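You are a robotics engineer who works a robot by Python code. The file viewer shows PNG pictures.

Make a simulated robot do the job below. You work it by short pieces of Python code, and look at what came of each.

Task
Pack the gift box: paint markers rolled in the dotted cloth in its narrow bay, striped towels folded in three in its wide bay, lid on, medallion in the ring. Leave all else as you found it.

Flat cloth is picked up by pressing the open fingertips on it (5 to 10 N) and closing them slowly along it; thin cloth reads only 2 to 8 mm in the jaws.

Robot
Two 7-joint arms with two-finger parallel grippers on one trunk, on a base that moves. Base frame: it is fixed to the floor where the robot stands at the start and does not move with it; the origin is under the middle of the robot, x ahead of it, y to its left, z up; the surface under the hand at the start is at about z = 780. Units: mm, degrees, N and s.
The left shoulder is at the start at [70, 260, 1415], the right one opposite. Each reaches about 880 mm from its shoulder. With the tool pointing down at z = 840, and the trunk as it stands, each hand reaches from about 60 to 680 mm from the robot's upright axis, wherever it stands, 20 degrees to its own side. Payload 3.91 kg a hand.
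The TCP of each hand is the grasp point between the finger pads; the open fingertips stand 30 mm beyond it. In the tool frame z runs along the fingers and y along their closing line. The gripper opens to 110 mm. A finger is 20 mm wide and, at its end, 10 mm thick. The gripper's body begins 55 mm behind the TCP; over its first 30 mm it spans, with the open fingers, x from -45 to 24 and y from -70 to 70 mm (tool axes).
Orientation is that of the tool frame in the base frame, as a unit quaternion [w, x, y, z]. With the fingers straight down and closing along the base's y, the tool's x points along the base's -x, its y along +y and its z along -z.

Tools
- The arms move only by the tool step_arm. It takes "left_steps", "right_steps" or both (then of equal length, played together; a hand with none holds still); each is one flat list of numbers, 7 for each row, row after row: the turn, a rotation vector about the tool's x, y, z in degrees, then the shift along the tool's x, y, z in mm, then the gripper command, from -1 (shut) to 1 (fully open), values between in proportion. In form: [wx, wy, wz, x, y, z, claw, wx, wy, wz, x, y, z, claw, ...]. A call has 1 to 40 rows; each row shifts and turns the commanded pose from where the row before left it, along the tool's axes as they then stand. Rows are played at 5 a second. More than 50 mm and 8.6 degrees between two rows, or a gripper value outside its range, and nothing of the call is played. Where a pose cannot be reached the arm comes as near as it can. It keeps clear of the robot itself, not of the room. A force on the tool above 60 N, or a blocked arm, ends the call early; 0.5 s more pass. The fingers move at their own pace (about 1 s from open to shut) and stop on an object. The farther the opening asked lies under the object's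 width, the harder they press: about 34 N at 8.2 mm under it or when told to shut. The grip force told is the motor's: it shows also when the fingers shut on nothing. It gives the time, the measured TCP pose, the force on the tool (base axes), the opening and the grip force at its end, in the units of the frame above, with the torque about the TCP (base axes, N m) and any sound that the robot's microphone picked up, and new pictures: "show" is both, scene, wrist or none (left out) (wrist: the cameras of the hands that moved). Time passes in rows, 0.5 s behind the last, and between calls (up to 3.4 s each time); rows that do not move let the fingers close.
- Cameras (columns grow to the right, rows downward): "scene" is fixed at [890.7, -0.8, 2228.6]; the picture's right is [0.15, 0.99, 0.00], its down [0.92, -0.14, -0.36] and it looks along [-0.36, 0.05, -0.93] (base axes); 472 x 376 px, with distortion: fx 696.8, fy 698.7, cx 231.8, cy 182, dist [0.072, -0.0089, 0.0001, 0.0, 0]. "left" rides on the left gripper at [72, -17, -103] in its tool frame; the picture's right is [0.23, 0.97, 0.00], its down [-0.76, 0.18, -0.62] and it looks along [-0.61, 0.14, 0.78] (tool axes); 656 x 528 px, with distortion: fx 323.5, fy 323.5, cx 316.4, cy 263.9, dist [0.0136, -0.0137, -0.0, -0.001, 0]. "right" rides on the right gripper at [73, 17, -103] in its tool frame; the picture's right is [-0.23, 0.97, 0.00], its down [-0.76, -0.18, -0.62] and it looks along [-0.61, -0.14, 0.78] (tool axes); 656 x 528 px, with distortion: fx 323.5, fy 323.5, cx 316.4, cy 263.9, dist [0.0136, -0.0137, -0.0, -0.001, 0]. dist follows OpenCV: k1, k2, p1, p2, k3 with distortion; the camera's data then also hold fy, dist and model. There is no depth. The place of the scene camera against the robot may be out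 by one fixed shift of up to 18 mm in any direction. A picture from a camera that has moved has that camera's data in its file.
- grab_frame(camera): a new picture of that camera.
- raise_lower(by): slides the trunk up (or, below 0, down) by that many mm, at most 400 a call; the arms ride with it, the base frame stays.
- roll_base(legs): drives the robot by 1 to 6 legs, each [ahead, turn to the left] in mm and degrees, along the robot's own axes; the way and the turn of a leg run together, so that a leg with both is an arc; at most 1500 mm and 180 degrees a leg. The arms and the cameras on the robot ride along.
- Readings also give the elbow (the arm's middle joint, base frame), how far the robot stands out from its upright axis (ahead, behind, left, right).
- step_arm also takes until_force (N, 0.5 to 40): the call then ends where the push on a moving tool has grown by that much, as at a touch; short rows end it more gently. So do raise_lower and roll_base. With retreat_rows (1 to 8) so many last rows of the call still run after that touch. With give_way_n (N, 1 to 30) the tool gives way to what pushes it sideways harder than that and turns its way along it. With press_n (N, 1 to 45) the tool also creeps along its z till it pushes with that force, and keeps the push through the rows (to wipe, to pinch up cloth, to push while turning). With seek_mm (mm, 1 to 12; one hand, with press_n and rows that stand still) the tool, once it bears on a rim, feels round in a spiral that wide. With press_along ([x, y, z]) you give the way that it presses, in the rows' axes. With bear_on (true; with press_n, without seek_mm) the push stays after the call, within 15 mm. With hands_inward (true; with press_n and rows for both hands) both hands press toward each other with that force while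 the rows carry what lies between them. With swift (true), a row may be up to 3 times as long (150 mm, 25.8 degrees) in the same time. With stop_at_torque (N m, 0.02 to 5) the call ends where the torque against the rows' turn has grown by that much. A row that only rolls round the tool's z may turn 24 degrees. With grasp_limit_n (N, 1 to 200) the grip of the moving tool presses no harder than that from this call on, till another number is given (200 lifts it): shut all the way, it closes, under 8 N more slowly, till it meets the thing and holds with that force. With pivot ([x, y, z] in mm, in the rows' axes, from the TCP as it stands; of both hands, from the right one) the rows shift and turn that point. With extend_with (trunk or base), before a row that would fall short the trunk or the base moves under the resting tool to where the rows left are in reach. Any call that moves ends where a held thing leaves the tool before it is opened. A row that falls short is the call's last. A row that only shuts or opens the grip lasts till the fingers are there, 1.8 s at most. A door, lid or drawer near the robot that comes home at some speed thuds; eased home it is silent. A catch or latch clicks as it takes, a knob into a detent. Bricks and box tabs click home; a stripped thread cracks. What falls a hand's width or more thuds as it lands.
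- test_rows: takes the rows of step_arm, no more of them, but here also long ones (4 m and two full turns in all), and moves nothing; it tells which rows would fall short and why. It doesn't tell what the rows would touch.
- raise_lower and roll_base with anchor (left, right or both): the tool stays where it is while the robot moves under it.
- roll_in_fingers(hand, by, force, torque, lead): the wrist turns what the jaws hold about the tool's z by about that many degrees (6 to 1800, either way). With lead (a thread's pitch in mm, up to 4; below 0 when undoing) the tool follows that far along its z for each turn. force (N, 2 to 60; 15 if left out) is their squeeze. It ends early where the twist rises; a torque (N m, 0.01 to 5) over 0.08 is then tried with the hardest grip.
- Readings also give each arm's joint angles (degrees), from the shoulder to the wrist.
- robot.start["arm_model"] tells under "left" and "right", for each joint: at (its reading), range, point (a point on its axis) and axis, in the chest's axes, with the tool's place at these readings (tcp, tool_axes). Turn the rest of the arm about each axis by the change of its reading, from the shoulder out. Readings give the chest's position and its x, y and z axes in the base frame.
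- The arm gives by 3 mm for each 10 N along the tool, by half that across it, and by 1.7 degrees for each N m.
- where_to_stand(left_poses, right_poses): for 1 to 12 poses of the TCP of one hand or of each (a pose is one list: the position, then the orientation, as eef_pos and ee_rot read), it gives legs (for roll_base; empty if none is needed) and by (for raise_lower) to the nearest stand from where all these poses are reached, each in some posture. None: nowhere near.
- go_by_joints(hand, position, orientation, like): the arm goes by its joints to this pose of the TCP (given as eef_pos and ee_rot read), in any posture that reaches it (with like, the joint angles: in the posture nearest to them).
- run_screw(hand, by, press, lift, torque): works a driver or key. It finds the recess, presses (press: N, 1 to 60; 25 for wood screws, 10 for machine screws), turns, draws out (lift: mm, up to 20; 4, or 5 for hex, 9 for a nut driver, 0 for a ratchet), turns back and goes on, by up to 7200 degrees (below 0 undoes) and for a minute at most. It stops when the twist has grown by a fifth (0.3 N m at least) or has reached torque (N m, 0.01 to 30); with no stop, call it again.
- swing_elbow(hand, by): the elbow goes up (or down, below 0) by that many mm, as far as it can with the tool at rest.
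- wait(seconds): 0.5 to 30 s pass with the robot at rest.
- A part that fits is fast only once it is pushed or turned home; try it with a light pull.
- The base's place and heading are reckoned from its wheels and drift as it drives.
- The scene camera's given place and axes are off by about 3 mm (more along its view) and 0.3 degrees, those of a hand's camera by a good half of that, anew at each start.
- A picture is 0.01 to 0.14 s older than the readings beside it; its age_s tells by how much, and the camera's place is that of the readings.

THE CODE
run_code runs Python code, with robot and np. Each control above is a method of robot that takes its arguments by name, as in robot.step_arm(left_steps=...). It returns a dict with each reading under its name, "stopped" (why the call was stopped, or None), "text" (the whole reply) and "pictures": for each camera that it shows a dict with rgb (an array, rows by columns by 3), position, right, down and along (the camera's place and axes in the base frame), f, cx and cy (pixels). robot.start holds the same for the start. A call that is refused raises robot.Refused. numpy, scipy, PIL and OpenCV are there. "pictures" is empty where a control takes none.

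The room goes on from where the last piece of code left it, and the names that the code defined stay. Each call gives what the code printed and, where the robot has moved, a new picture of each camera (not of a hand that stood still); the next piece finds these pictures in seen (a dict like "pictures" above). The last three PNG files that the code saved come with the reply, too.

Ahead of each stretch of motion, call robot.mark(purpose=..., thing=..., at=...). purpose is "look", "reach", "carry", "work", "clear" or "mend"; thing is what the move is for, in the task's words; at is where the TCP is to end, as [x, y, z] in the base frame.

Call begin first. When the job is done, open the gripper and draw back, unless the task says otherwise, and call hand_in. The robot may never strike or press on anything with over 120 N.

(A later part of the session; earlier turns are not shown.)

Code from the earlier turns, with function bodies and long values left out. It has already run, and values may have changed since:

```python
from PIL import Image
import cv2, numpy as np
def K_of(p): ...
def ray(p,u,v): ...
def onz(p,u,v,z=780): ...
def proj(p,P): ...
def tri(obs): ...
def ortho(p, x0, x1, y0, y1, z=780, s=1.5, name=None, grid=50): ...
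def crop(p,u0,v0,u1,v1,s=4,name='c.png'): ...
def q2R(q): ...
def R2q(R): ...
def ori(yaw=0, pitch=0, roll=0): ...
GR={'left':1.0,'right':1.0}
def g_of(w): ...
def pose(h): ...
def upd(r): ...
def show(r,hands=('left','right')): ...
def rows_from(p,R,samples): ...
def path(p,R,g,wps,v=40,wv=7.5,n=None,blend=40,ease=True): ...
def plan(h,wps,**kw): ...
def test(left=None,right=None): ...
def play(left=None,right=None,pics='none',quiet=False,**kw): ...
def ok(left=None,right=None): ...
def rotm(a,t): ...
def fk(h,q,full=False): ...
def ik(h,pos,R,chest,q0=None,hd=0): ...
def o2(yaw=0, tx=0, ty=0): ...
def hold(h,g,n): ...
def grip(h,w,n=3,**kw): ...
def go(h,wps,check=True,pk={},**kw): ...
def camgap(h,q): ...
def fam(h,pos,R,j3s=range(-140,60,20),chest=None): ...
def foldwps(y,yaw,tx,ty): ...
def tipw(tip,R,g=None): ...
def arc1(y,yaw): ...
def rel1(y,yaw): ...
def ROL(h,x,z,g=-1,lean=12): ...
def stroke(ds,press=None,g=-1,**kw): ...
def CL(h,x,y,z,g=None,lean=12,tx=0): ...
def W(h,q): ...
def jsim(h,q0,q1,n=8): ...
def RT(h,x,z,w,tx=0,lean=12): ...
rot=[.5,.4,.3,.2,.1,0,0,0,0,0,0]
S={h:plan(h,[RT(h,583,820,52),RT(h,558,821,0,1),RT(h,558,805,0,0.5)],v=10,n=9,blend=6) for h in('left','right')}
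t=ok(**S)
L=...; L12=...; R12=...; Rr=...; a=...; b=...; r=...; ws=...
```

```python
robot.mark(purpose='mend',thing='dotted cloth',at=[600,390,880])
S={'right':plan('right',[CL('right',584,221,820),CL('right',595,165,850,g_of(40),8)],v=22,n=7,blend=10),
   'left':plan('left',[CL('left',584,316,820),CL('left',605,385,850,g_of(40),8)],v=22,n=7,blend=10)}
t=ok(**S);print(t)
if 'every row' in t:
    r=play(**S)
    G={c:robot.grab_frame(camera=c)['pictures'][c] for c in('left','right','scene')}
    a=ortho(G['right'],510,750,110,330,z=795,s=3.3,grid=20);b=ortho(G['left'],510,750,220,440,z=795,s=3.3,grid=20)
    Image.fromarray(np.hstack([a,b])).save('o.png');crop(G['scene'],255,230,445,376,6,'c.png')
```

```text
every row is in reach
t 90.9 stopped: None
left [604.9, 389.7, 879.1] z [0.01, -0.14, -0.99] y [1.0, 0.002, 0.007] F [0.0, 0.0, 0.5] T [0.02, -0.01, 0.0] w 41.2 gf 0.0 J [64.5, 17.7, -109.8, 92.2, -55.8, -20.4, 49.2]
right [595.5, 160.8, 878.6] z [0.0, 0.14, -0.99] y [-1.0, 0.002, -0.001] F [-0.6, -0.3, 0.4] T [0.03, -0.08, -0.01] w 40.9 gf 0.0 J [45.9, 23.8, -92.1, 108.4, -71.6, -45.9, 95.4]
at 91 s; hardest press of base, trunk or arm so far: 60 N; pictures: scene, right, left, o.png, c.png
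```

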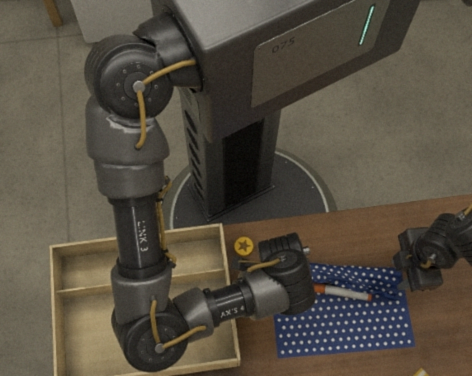

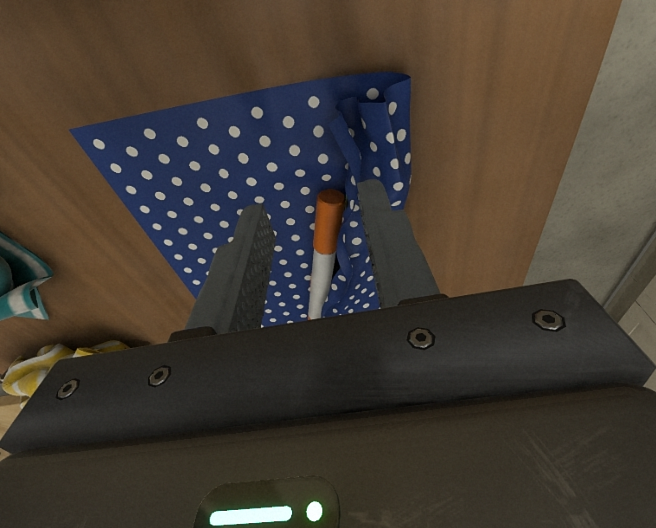

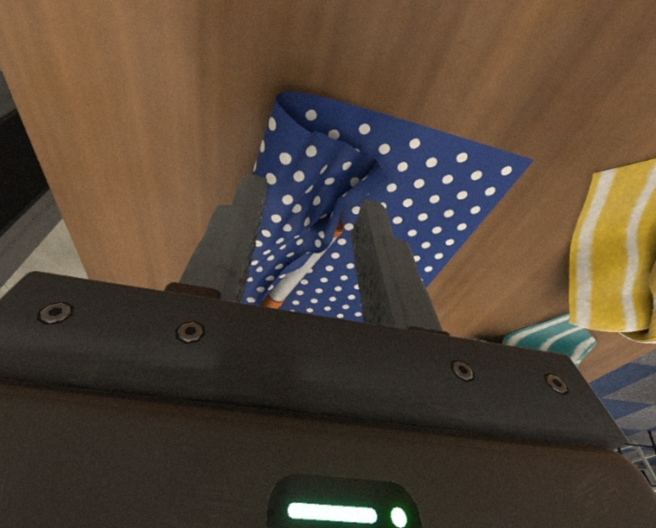

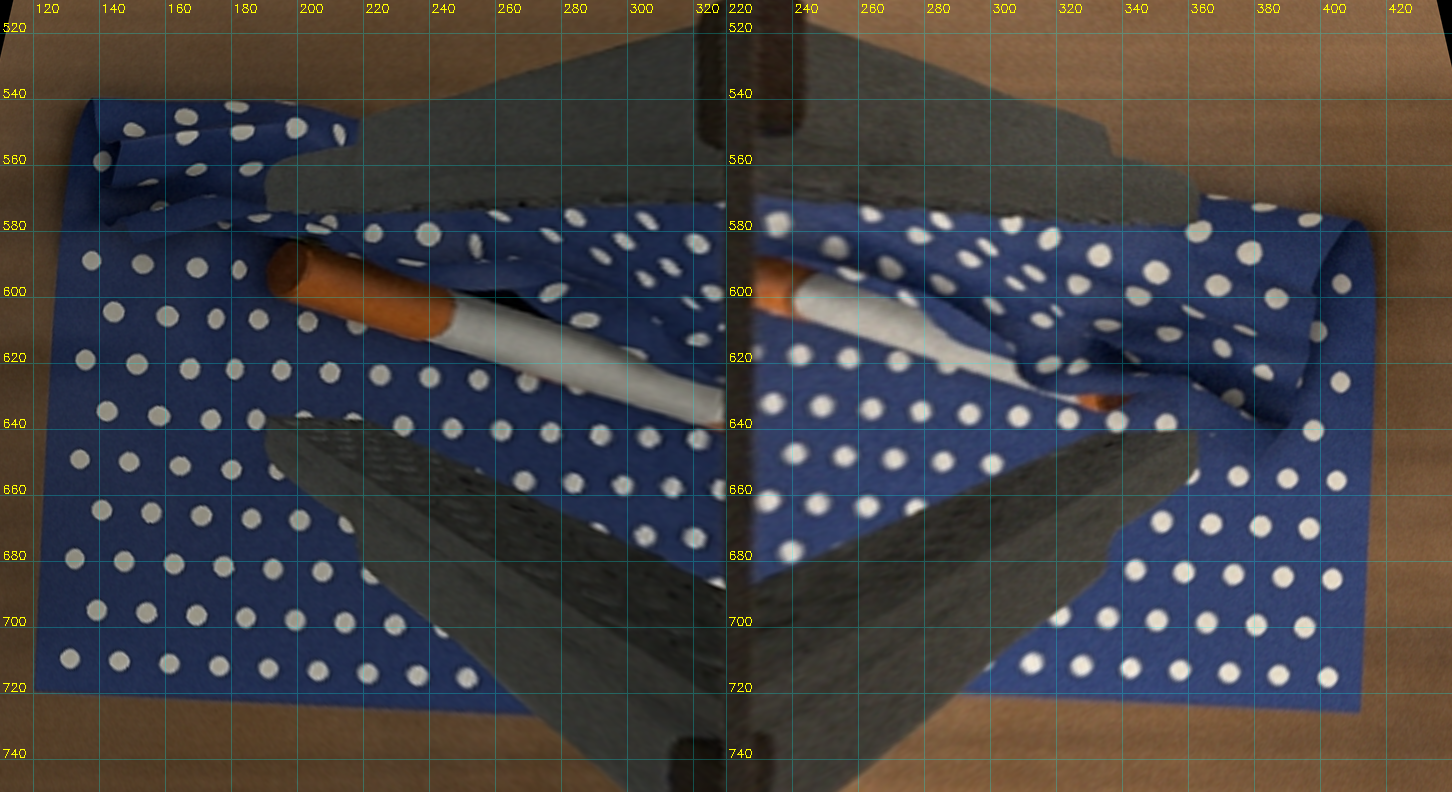

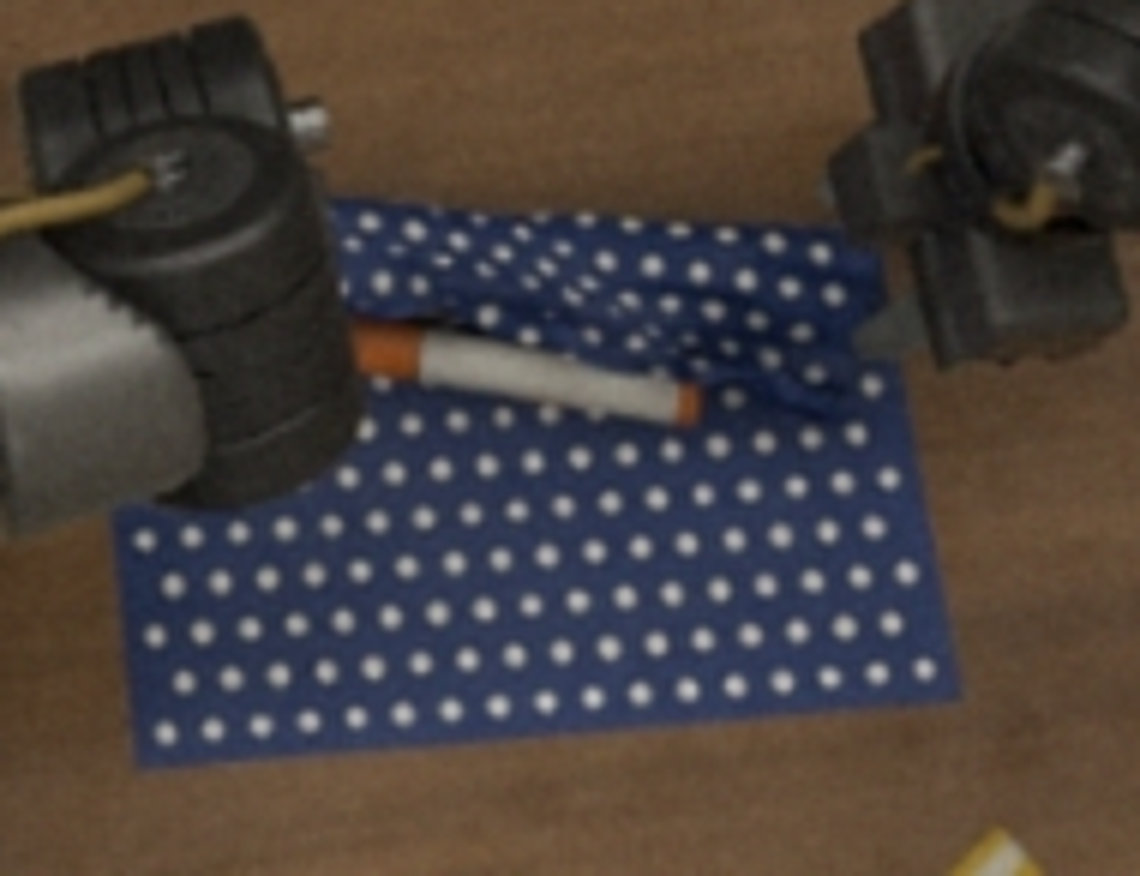

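```python
L13=G['left'];R13=G['right']
crop(R13,300,60,430,230,7,'c.png');crop(L13,260,80,410,260,7,'c2.png')
a=Image.fromarray(R12['rgb'][0:200,230:400]).resize((170*4,200*4),Image.BICUBIC);b=Image.fromarray(L12['rgb'][0:250,360:600]).resize((240*4,250*4),Image.BICUBIC)
im=Image.new('RGB',(a.width+b.width,1000));im.paste(a,(0,0));im.paste(b,(a.width,0));im.save('c3.png')
```

```text
at 91 s; hardest press of base, trunk or arm so far: 60 N; pictures: c.png, c2.png, c3.png
```

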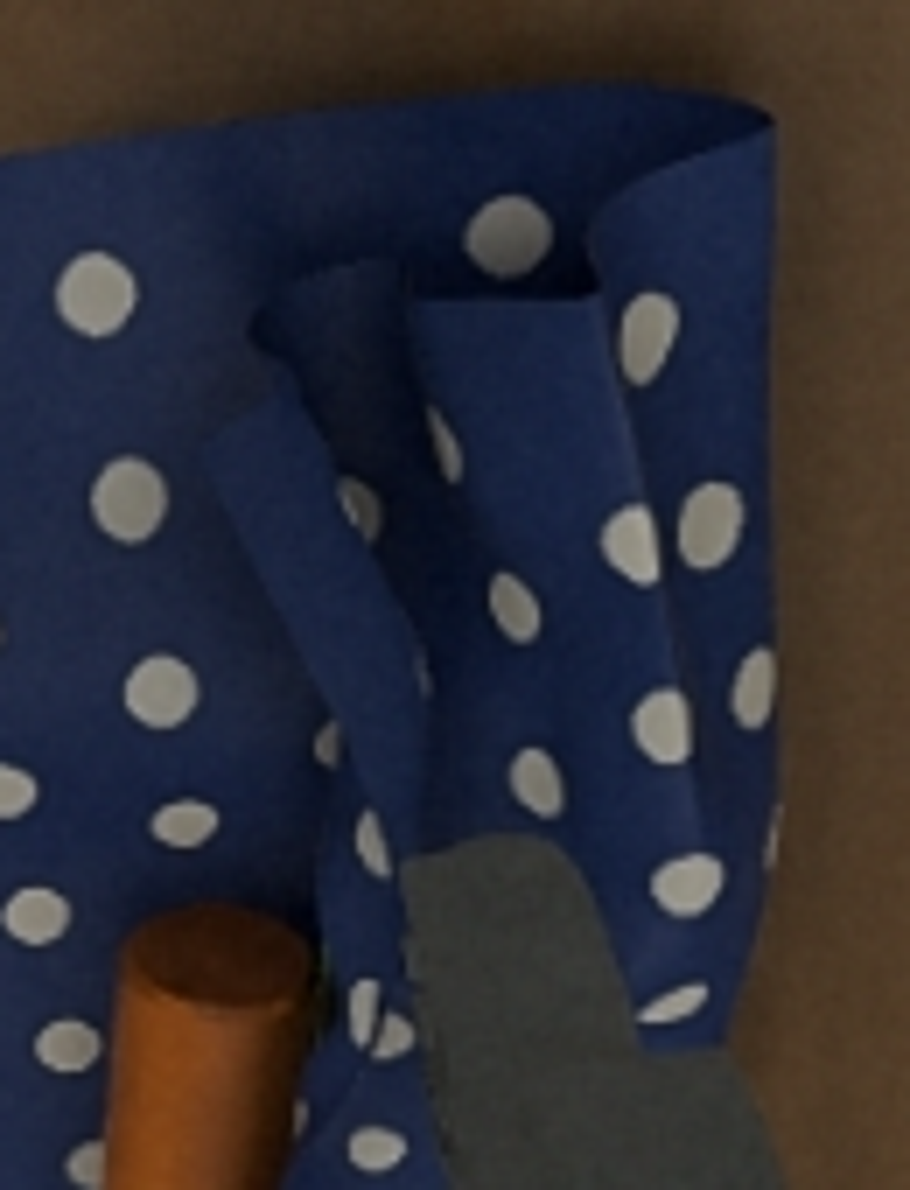

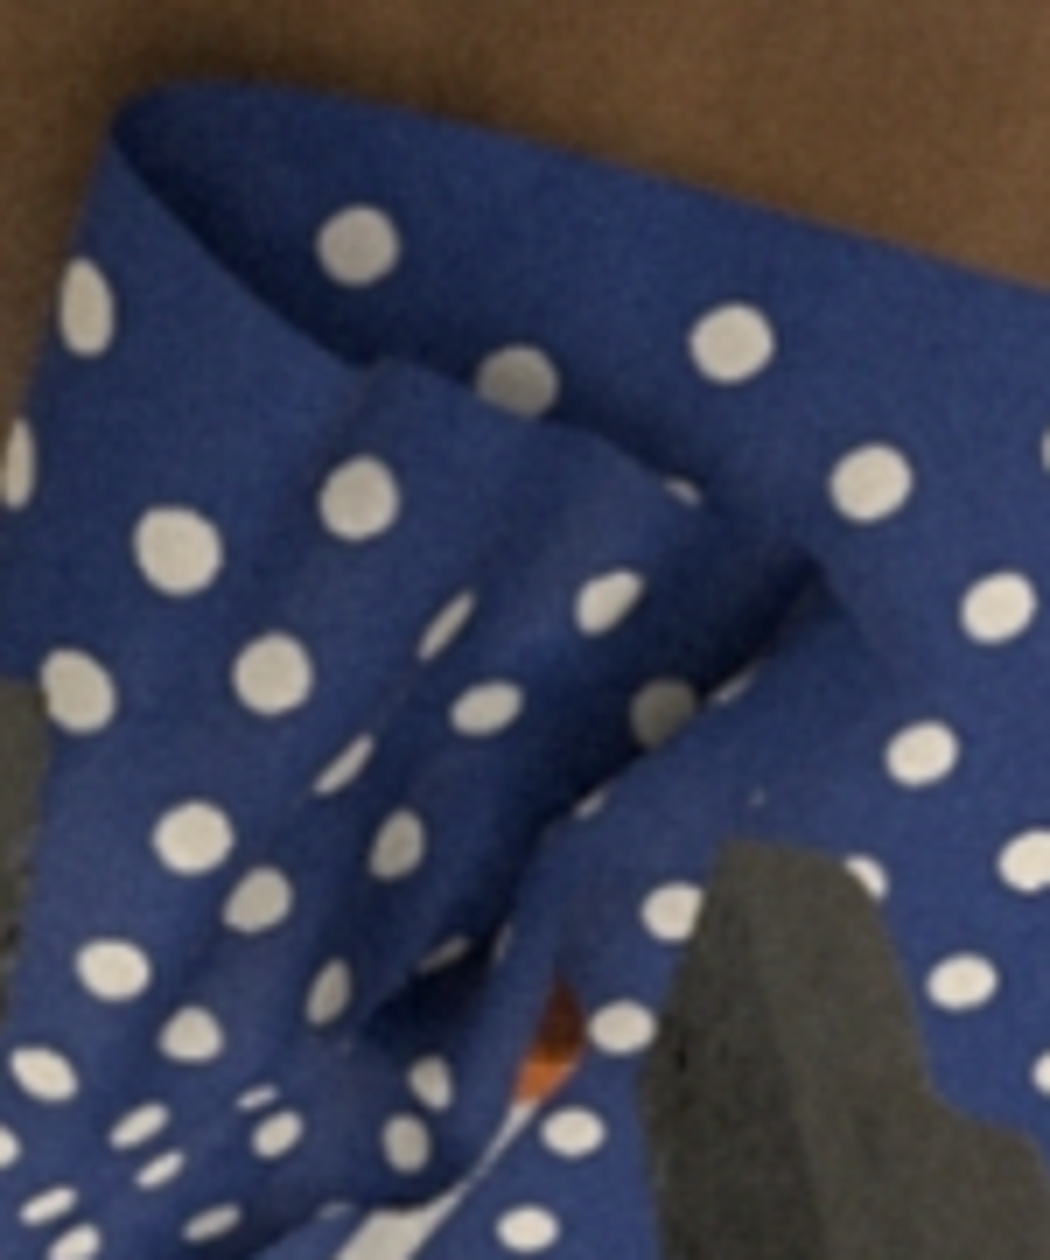

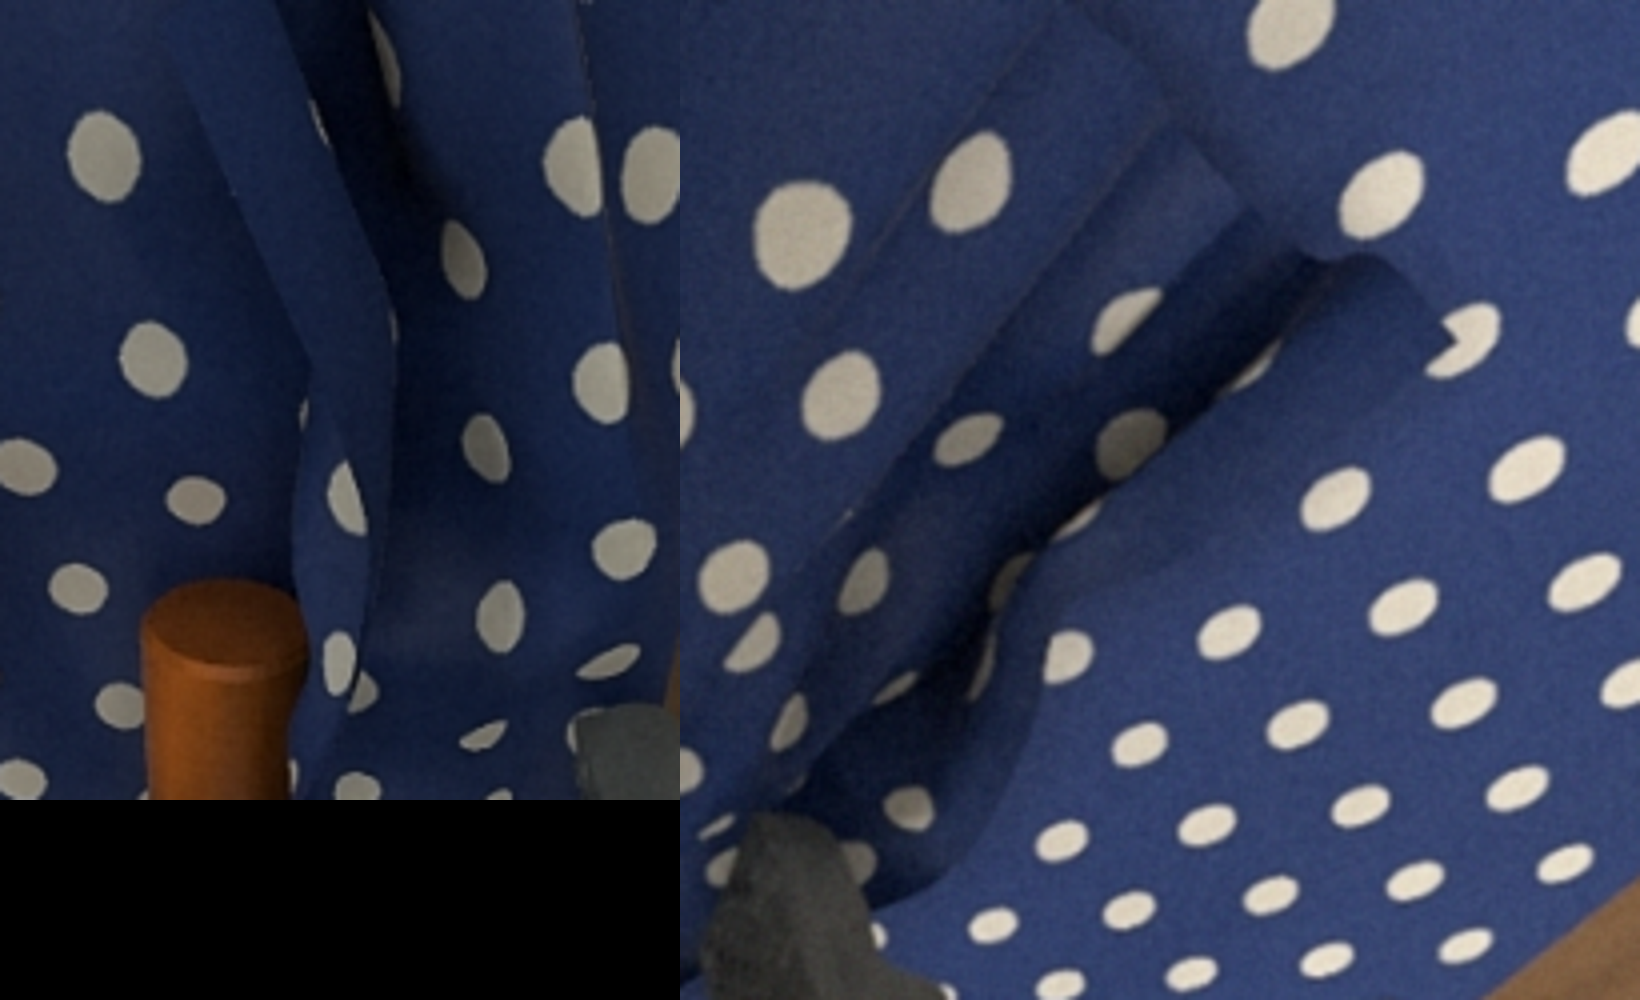

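```python
print('R tip',tri([(R13,329.7,124.3),(R12,272.5,3.7)]))
print('R bend',tri([(R13,361.1,158.6),(R12,328.8,80)]))
print('R dot row1a',tri([(R13,300+372/7,60+845/7),(R12,230+348/4,497/4)]))
print('R dot row3',tri([(R13,300+515/7,60+607/7),(R12,230+463/4,260/4)]))
print('R dot row3b',tri([(R13,300+443/7,60+440/7),(R12,230+385/4,60/4)]))
print('R base dot',tri([(R13,300+162/7,60+691/7),(R12,230+153/4,360/4)]))
print('L tip',tri([(L13,387.9,177.1),(L12,554.3,85.5)]))
print('L ridge end',tri([(L13,377.1,161.4),(L12,526.3,64.5)]))
print('L ridge bend',tri([(L13,338.6,197.9),(L12,451.3,137)]))
print('L ridge dot',tri([(L13,260+730/7,80+688/7),(L12,360+(1255-680)/4,368/4)]))
print('L valley dot',tri([(L13,260+663/7,80+712/7),(L12,360+(1131-680)/4,443/4)]))
print('L flap dot',tri([(L13,260+609/7,80+602/7),(L12,360+(1126-680)/4,322/4)]))
print('L base dot',tri([(L13,260+922/7,80+752/7),(L12,360+(1465-680)/4,342/4)]))
```

```text
R tip (array([581. , 146.5, 804. ]), array([1.8, 1.8]))
R bend (array([568.7, 168.2, 806.8]), array([0.9, 0.9]))
R dot row1a (array([575.4, 183.2, 803.3]), array([0.5, 0.5]))
R dot row3 (array([561.5, 167.7, 798.7]), array([0.1, 0.1]))
R dot row3b (array([565.2, 153.2, 798.3]), array([0.1, 0.1]))
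R base dot (array([590.9, 172.7, 789.6]), array([0.2, 0.2]))
L tip (array([645. , 388. , 805.3]), array([1.1, 1.1]))
L ridge end (array([639.7, 388.8, 792.5]), array([0.6, 0.6]))
L ridge bend (array([622.7, 365.6, 804.4]), array([0.2, 0.2]))
L ridge dot (array([633.5, 381.5, 801.2]), array([0.9, 0.9]))
L valley dot (array([632.1, 370.6, 790.4]), array([0.1, 0.1]))
L flap dot (array([624. , 381. , 793.1]), array([0.5, 0.5]))
L base dot (array([645.7, 387. , 809.4]), array([4.1, 4.1]))
at 91 s; hardest press of base, trunk or arm so far: 60 N; pictures: none, as the robot has not moved
```

```python
robot.mark(purpose='mend',thing='paint markers',at=[610,332,818])
S={'right':plan('right',[CL('right',632,215,825,g_of(0),12),CL('right',630,215,790,None,12)],v=22,n=9,blend=15),
   'left':plan('left',[CL('left',664,326,828,g_of(0),12),CL('left',664,326,788,None,12)],v=22,n=9,blend=15)}
t=ok(**S);print(t)
if 'every row' in t:
    r=play(**S)
    S={'right':plan('right',[CL('right',610,215,789,None,12)],v=4,n=13),'left':plan('left',[CL('left',610,326,788,None,12)],v=4,n=13)}
    t=ok(**S);print(t)
    if 'every row' in t:
        r=play(**S)
        G1={c:robot.grab_frame(camera=c)['pictures'][c] for c in('left','right')}
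        S={'right':plan('right',[CL('right',618,214,794),CL('right',616,205,822),CL('right',590,172,832,g_of(30),5)],v=18,n=8,blend=10),
           'left':plan('left',[CL('left',618,327,794),CL('left',616,336,822),CL('left',596,372,832,g_of(30),5)],v=18,n=8,blend=10)}
        t=ok(**S);print(t)
        if 'every row' in t: r=play(**S)
        G={c:robot.grab_frame(camera=c)['pictures'][c] for c in('left','right','scene')}
        a=ortho(G['right'],510,700,110,330,z=795,s=3.3,grid=20);b=ortho(G['left'],510,700,220,440,z=795,s=3.3,grid=20)
        Image.fromarray(np.hstack([a,b])).save('o.png')
        Image.fromarray(np.hstack([G1['right']['rgb'],G1['left']['rgb']])).save('c.png')
```

```text
every row is in reach
t 93.1 stopped: None
left [663.8, 331.5, 817.1] z [-0.0, -0.21, -0.98] y [1.0, -0.0, -0.001] F [0.2, 0.1, 0.4] T [0.0, 0.02, 0.0] w 0.0 gf 25.7 J [58.8, 3.9, -111.0, 64.5, -48.4, -9.4, 38.1]
right [629.6, 208.7, 818.9] z [0.0, 0.21, -0.98] y [-1.0, 0.0, 0.0] F [-0.5, -0.2, 0.4] T [0.02, -0.08, -0.01] w 0.0 gf 27.1 J [42.5, 20.4, -91.3, 89.7, -52.0, -40.8, 71.0]
every row is in reach
t 96.0 stopped: None
left [610.0, 333.0, 817.3] z [0.0, -0.21, -0.98] y [1.0, 0.0, 0.0] F [0.7, 0.5, 0.1] T [-0.06, 0.07, -0.01] w 0.0 gf 26.5 J [56.9, 9.9, -110.8, 78.0, -48.0, -17.9, 42.2]
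right [610.6, 208.9, 819.0] z [0.0, 0.2, -0.98] y [-1.0, 0.0, -0.001] F [-0.2, -0.4, -0.1] T [0.07, -0.04, 0.0] w 0.0 gf 26.7 J [41.1, 20.0, -91.6, 91.8, -52.3, -43.4, 72.6]
every row is in reach
t 98.4 stopped: None
left [596.5, 374.5, 861.8] z [0.0, -0.09, -1.0] y [1.0, -0.001, 0.001] F [0.4, -0.1, 0.0] T [0.03, 0.05, 0.0] w 30.6 gf 0.1 J [62.9, 14.0, -111.6, 90.3, -56.7, -23.2, 51.7]
right [589.6, 168.3, 861.9] z [0.0, 0.09, -1.0] y [-1.0, 0.0, -0.003] F [-0.7, -0.1, 0.5] T [0.0, -0.1, -0.01] w 29.9 gf 0.0 J [46.1, 20.1, -94.5, 103.7, -72.1, -45.6, 96.5]
at 98 s; hardest press of base, trunk or arm so far: 60 N; pictures: scene, right, left, o.png, c.png
```

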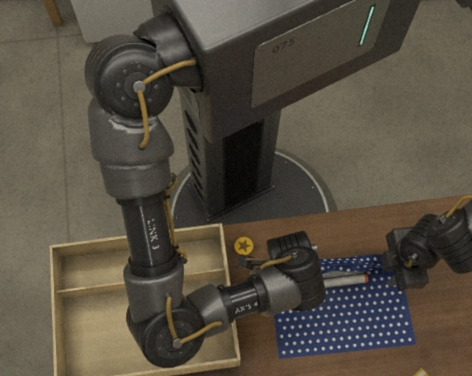

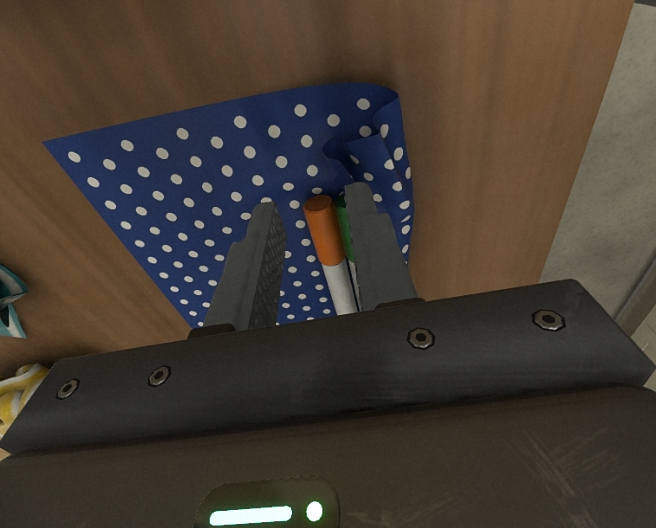

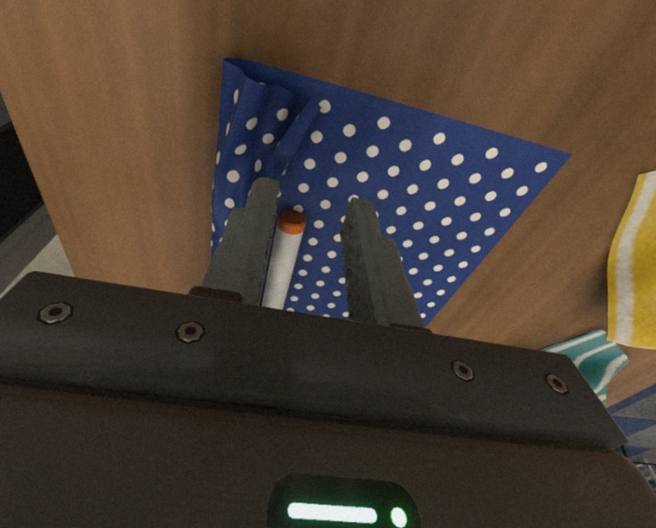

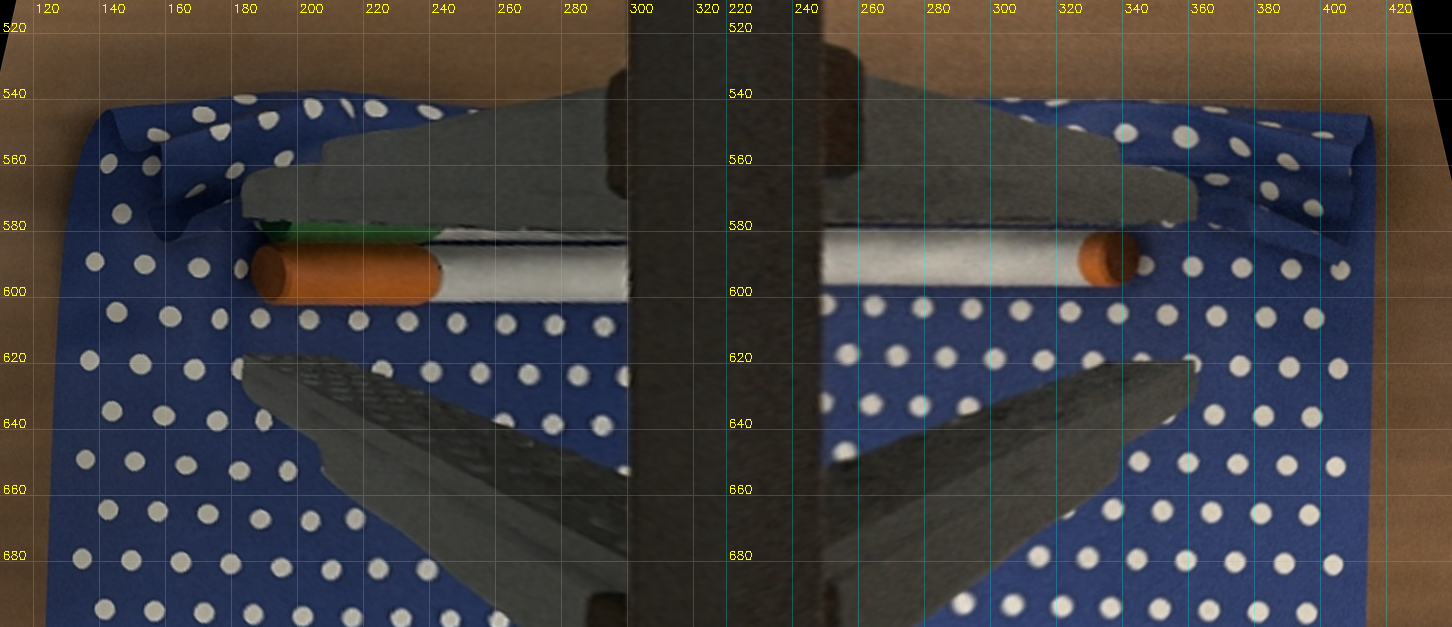

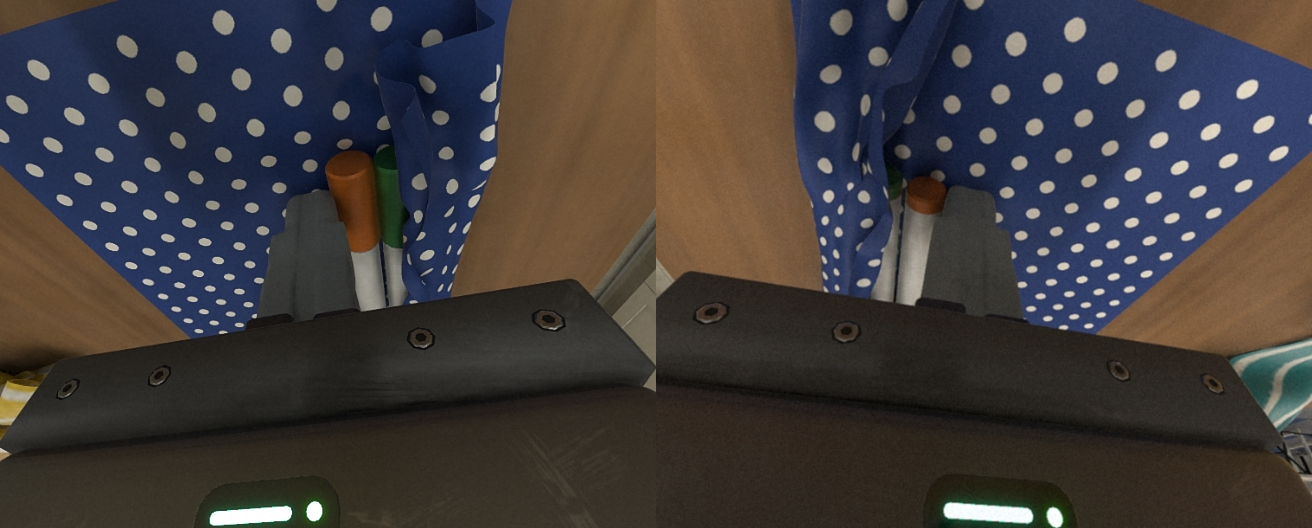

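```python
def side(items,name='c.png'):
    ims=[Image.fromarray(p['rgb'][v0:v1,u0:u1]).resize(((u1-u0)*s,(v1-v0)*s),Image.BICUBIC) for p,u0,v0,u1,v1,s in items]
    im=Image.new('RGB',(sum(i.width for i in ims),max(i.height for i in ims)));x=0
    for i in ims: im.paste(i,(x,0));x+=i.width
    im.save(name)
L14,R14,L15,R15=G1['left'],G1['right'],G['left'],G['right']
side([(R14,340,0,520,220,4),(R15,300,90,420,220,6)],'c.png')
side([(L14,170,0,350,220,4),(L15,220,60,340,210,6)],'c2.png')
```

```text
at 98 s; hardest press of base, trunk or arm so far: 60 N; pictures: c.png, c2.png
```

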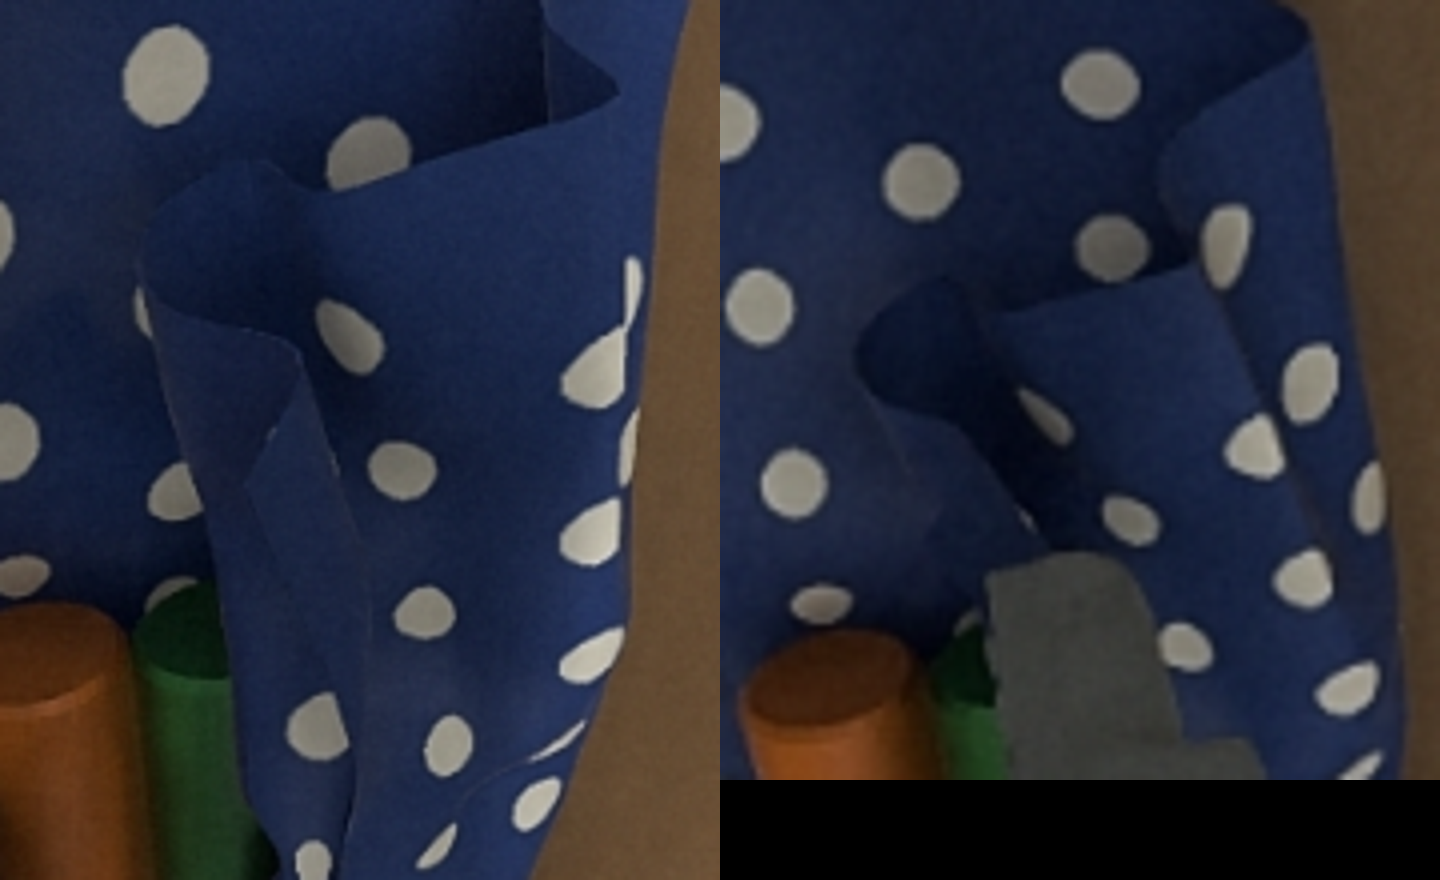

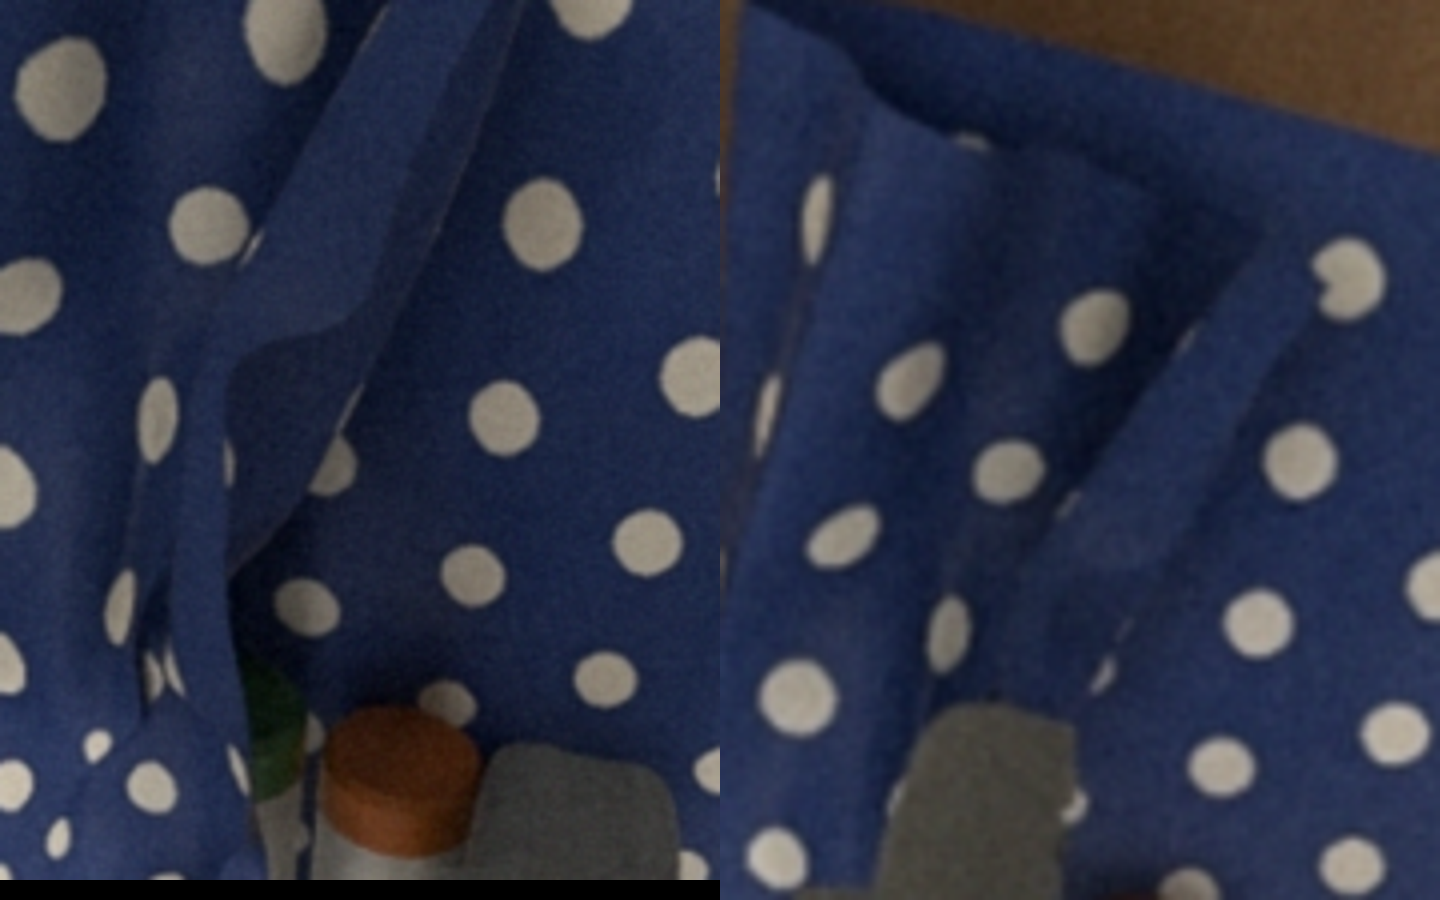

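```python
def r14(x,y): return (R14,340+x/4,y/4)
def r15(x,y): return (R15,300+(x-720)/6,90+y/6)
def l14(x,y): return (L14,170+x/4,y/4)
def l15(x,y): return (L15,220+(x-720)/6,60+y/6)
for n,a,b in [('tip',(246,487),(925,548)),('top',(298,348),(965,428)),('front low',(142,255),(856,350)),('valley',(255,162),(940,280)),('flap edge',(325,192),(1000,314)),('ridge',(618,95),(1197,265)),('dot1',(350,337),(1045,417)),('dot2',(402,470),(1130,520)),('dot3',(424,612),(1186,647)),('base',(166,76),(921,181))]:
    print('R',n,*tri([r14(*a),r15(*b)]))
for n,a,b in [('hemdot',(250,247),(1068,505)),('edge bend',(355,310),(1165,555)),('edge in',(235,360),(1045,572)),('flapdot',(208,226),(1008,471)),('flapdot2',(285,30),(1094,327)),('flapdot3',(158,420),(948,633)),('base',(542,224),(1300,462)),('lowdot',(350,410),(1103,675))]:
    print('L',n,*tri([l14(*a),l15(*b)]))
for z in (795,800,805): print('Ltip',onz(*l15(1325,283),z))
```

```text
R tip [578.7 159.5 830.4] [0.1 0.1]
R top [574.2 154.6 824.2] [0.3 0.3]
R front low [581.5 151.8 812.9] [0.2 0.2]
R valley [574.1 148.4 812.3] [0.3 0.3]
R flap edge [570.3 150.6 814.7] [0.1 0.1]
R ridge [556.3 147.1 821.7] [0.2 0.2]
R dot1 [568.1 160.2 813.4] [0. 0.]
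R dot2 [562.3 173.9 807.8] [0.1 0.1]
R dot3 [558.5 189.5 804.8] [0.2 0.2]
R base [574.6 150.9 783.9] [0.1 0.1]
L hemdot [573.7 387.4 804.6] [0.2 0.2]
L edge bend [581.8 387.7 810.5] [0. 0.]
L edge in [572.3 378.8 801.2] [0.6 0.6]
L flapdot [567.6 382.6 790.3] [0.2 0.2]
L flapdot2 [573.1 396.8 792.1] [0.2 0.2]
L flapdot3 [564.3 368.2 793.8] [0.1 0.1]
L base [592.6 387.  784.7] [0.2 0.2]
L lowdot [579.8 374.9 803. ] [2.6 2.6]
Ltip [590.4 405.3 795. ]
Ltip [590.  406.8 800. ]
Ltip [589.7 408.4 805. ]
at 98 s; hardest press of base, trunk or arm so far: 60 N; pictures: none, as the robot has not moved
```

```python
robot.mark(purpose='mend',thing='dotted cloth',at=[581,394,828])
S={'right':plan('right',[tipw([573,165,836],o2(90),g_of(24)),tipw([572.5,164,817],o2(93),g_of(22))],v=10,n=6,blend=5),
   'left':plan('left',[tipw([582,394,828],o2(-108),g_of(24)),tipw([581.5,394,798],o2(-110),g_of(22))],v=10,n=6,blend=5)}
t=ok(**S);print(t)
if 'every row' in t:
    r=play(**S)
```

```text
every row is in reach
Traceback (most recent call last):
  File "code51", line 7, in <module>
    r=play(**S)
  File "code3", line 69, in play
    r=robot.step_arm(**a,**kw);upd(r)
Refused: row 2 steps farther than a row can; nothing moved
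at 98 s; hardest press of base, trunk or arm so far: 60 N; pictures: scene
```

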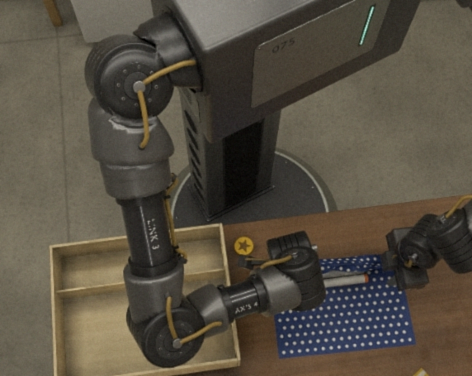

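```python
def both(wl,wr,n=None,**pk):
    S={}
    if wl: S['left']=plan('left',wl,**pk)
    if wr: S['right']=plan('right',wr,**pk)
    N=max([len(s) for s in S.values()]+[n or 0])
    while True:
        if wl: S['left']=plan('left',wl,n=N,**pk)
        if wr: S['right']=plan('right',wr,n=N,**pk)
        m=[np.array(rows_from(*pose(h),s)).reshape(-1,7) for h,s in S.items()]
        if all(np.linalg.norm(a[:,:3],axis=1).max()<8.4 and np.linalg.norm(a[:,3:6],axis=1).max()<49 for a in m): return S
        N+=1
def run2(wl,wr,n=None,kw={},**pk):
    S=both(wl,wr,n,**pk);t=ok(**S)
    if 'every row' not in t: raise RuntimeError(t)
    return play(**S,**kw)
r=run2([tipw([582,394,828],o2(-108),g_of(24)),tipw([581.5,394,798],o2(-110),g_of(22))],[tipw([573,165,836],o2(90),g_of(24)),tipw([572.5,164,817],o2(93),g_of(22))],v=10,wv=5,blend=5)
```

```text
t 100.6 stopped: None
left [581.9, 394.2, 828.2] z [-0.01, 0.0, -1.0] y [0.94, -0.341, -0.009] F [0.1, 0.1, 0.3] T [-0.01, 0.01, 0.01] w 23.7 gf 0.1 J [62.2, 11.4, -118.8, 86.2, -54.2, -24.8, 33.3]
right [572.0, 164.5, 846.9] z [-0.0, -0.0, -1.0] y [-0.999, -0.048, 0.001] F [-0.3, -0.2, 0.2] T [0.02, -0.04, 0.0] w 23.7 gf 0.0 J [52.4, 13.6, -108.4, 100.6, -69.2, -40.7, 103.4]
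at 101 s; hardest press of base, trunk or arm so far: 60 N; pictures: scene, right, left
```

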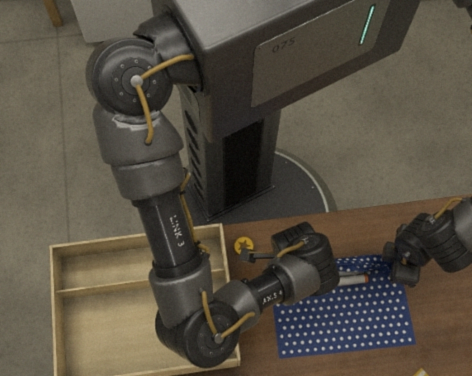

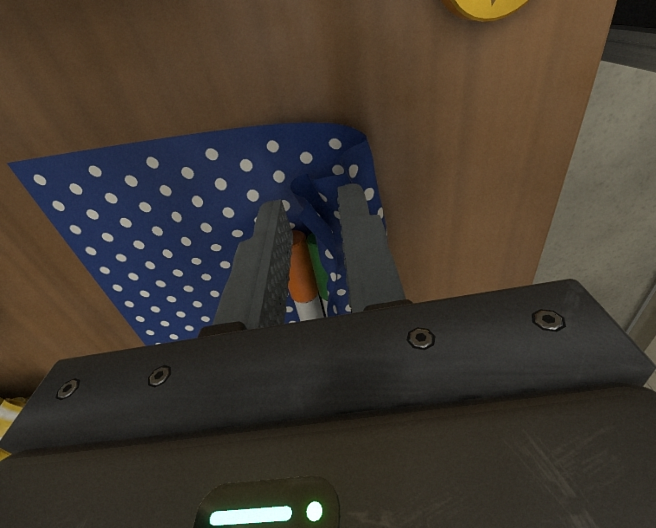

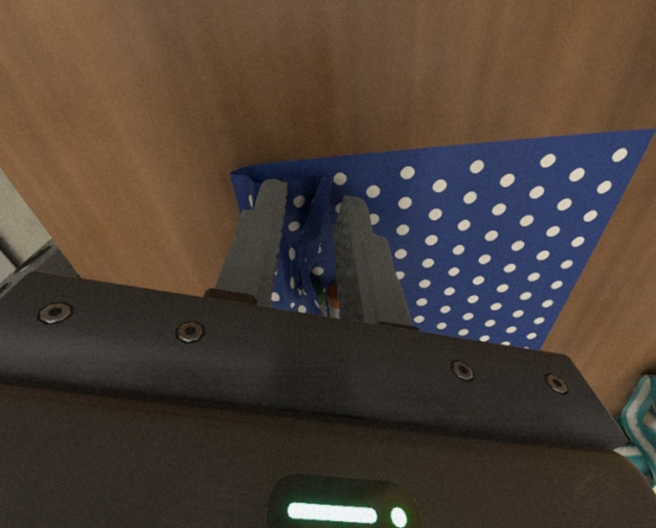

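```python
def grip2(ws,**kw):
    L=[]
    for w in ws: L+=[0,0,0,0,0,0,g_of(w)]
    r=upd(robot.step_arm(left_steps=L,right_steps=L,**kw));GR['left']=GR['right']=g_of(ws[-1]);show(r);return r
r=grip2([14,6,0,0])
r=run2([tipw([575,394,815],o2(-102,-3)),tipw([566,394,842],o2(-92,-8))],[tipw([570,160,830],o2(92,-3)),tipw([566,153,842],o2(90,-8))],v=10,wv=5,blend=8)
crop(robot.grab_frame(camera='scene')['pictures']['scene'],255,210,445,376,6,'c.png')
```

```text
t 102.2 stopped: None
left [582.2, 394.2, 827.8] z [-0.01, 0.0, -1.0] y [0.94, -0.341, -0.009] F [0.2, 0.1, 0.3] T [-0.01, 0.02, 0.01] w 1.6 gf 33.7 J [62.2, 11.3, -118.8, 86.0, -54.2, -24.7, 33.2]
right [572.4, 164.7, 846.5] z [-0.0, -0.0, -1.0] y [-0.998, -0.058, 0.001] F [-0.6, -0.1, 0.4] T [0.01, -0.08, 0.0] w 1.6 gf 34.4 J [52.4, 13.6, -108.4, 100.5, -69.1, -40.6, 102.7]
left_mean force [0.18, -0.07, 0.24]
right_mean force [-0.48, -0.11, 0.37]
t 103.9 stopped: None
left [569.3, 393.9, 871.7] z [-0.14, -0.0, -0.99] y [0.99, -0.037, -0.14] F [0.1, 0.2, -0.3] T [-0.04, 0.0, -0.03] w 1.6 gf 34.1 J [64.2, 12.4, -111.9, 90.2, -66.9, -18.6, 55.4]
right [570.5, 153.1, 872.0] z [-0.14, 0.0, -0.99] y [-0.99, 0.001, 0.141] F [-0.2, 0.4, 0.6] T [-0.03, -0.05, 0.0] w 1.4 gf 34.1 J [54.1, 18.1, -104.4, 104.6, -70.3, -31.6, 104.1]
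at 104 s; hardest press of base, trunk or arm so far: 60 N; pictures: scene, right, left, c.png
```

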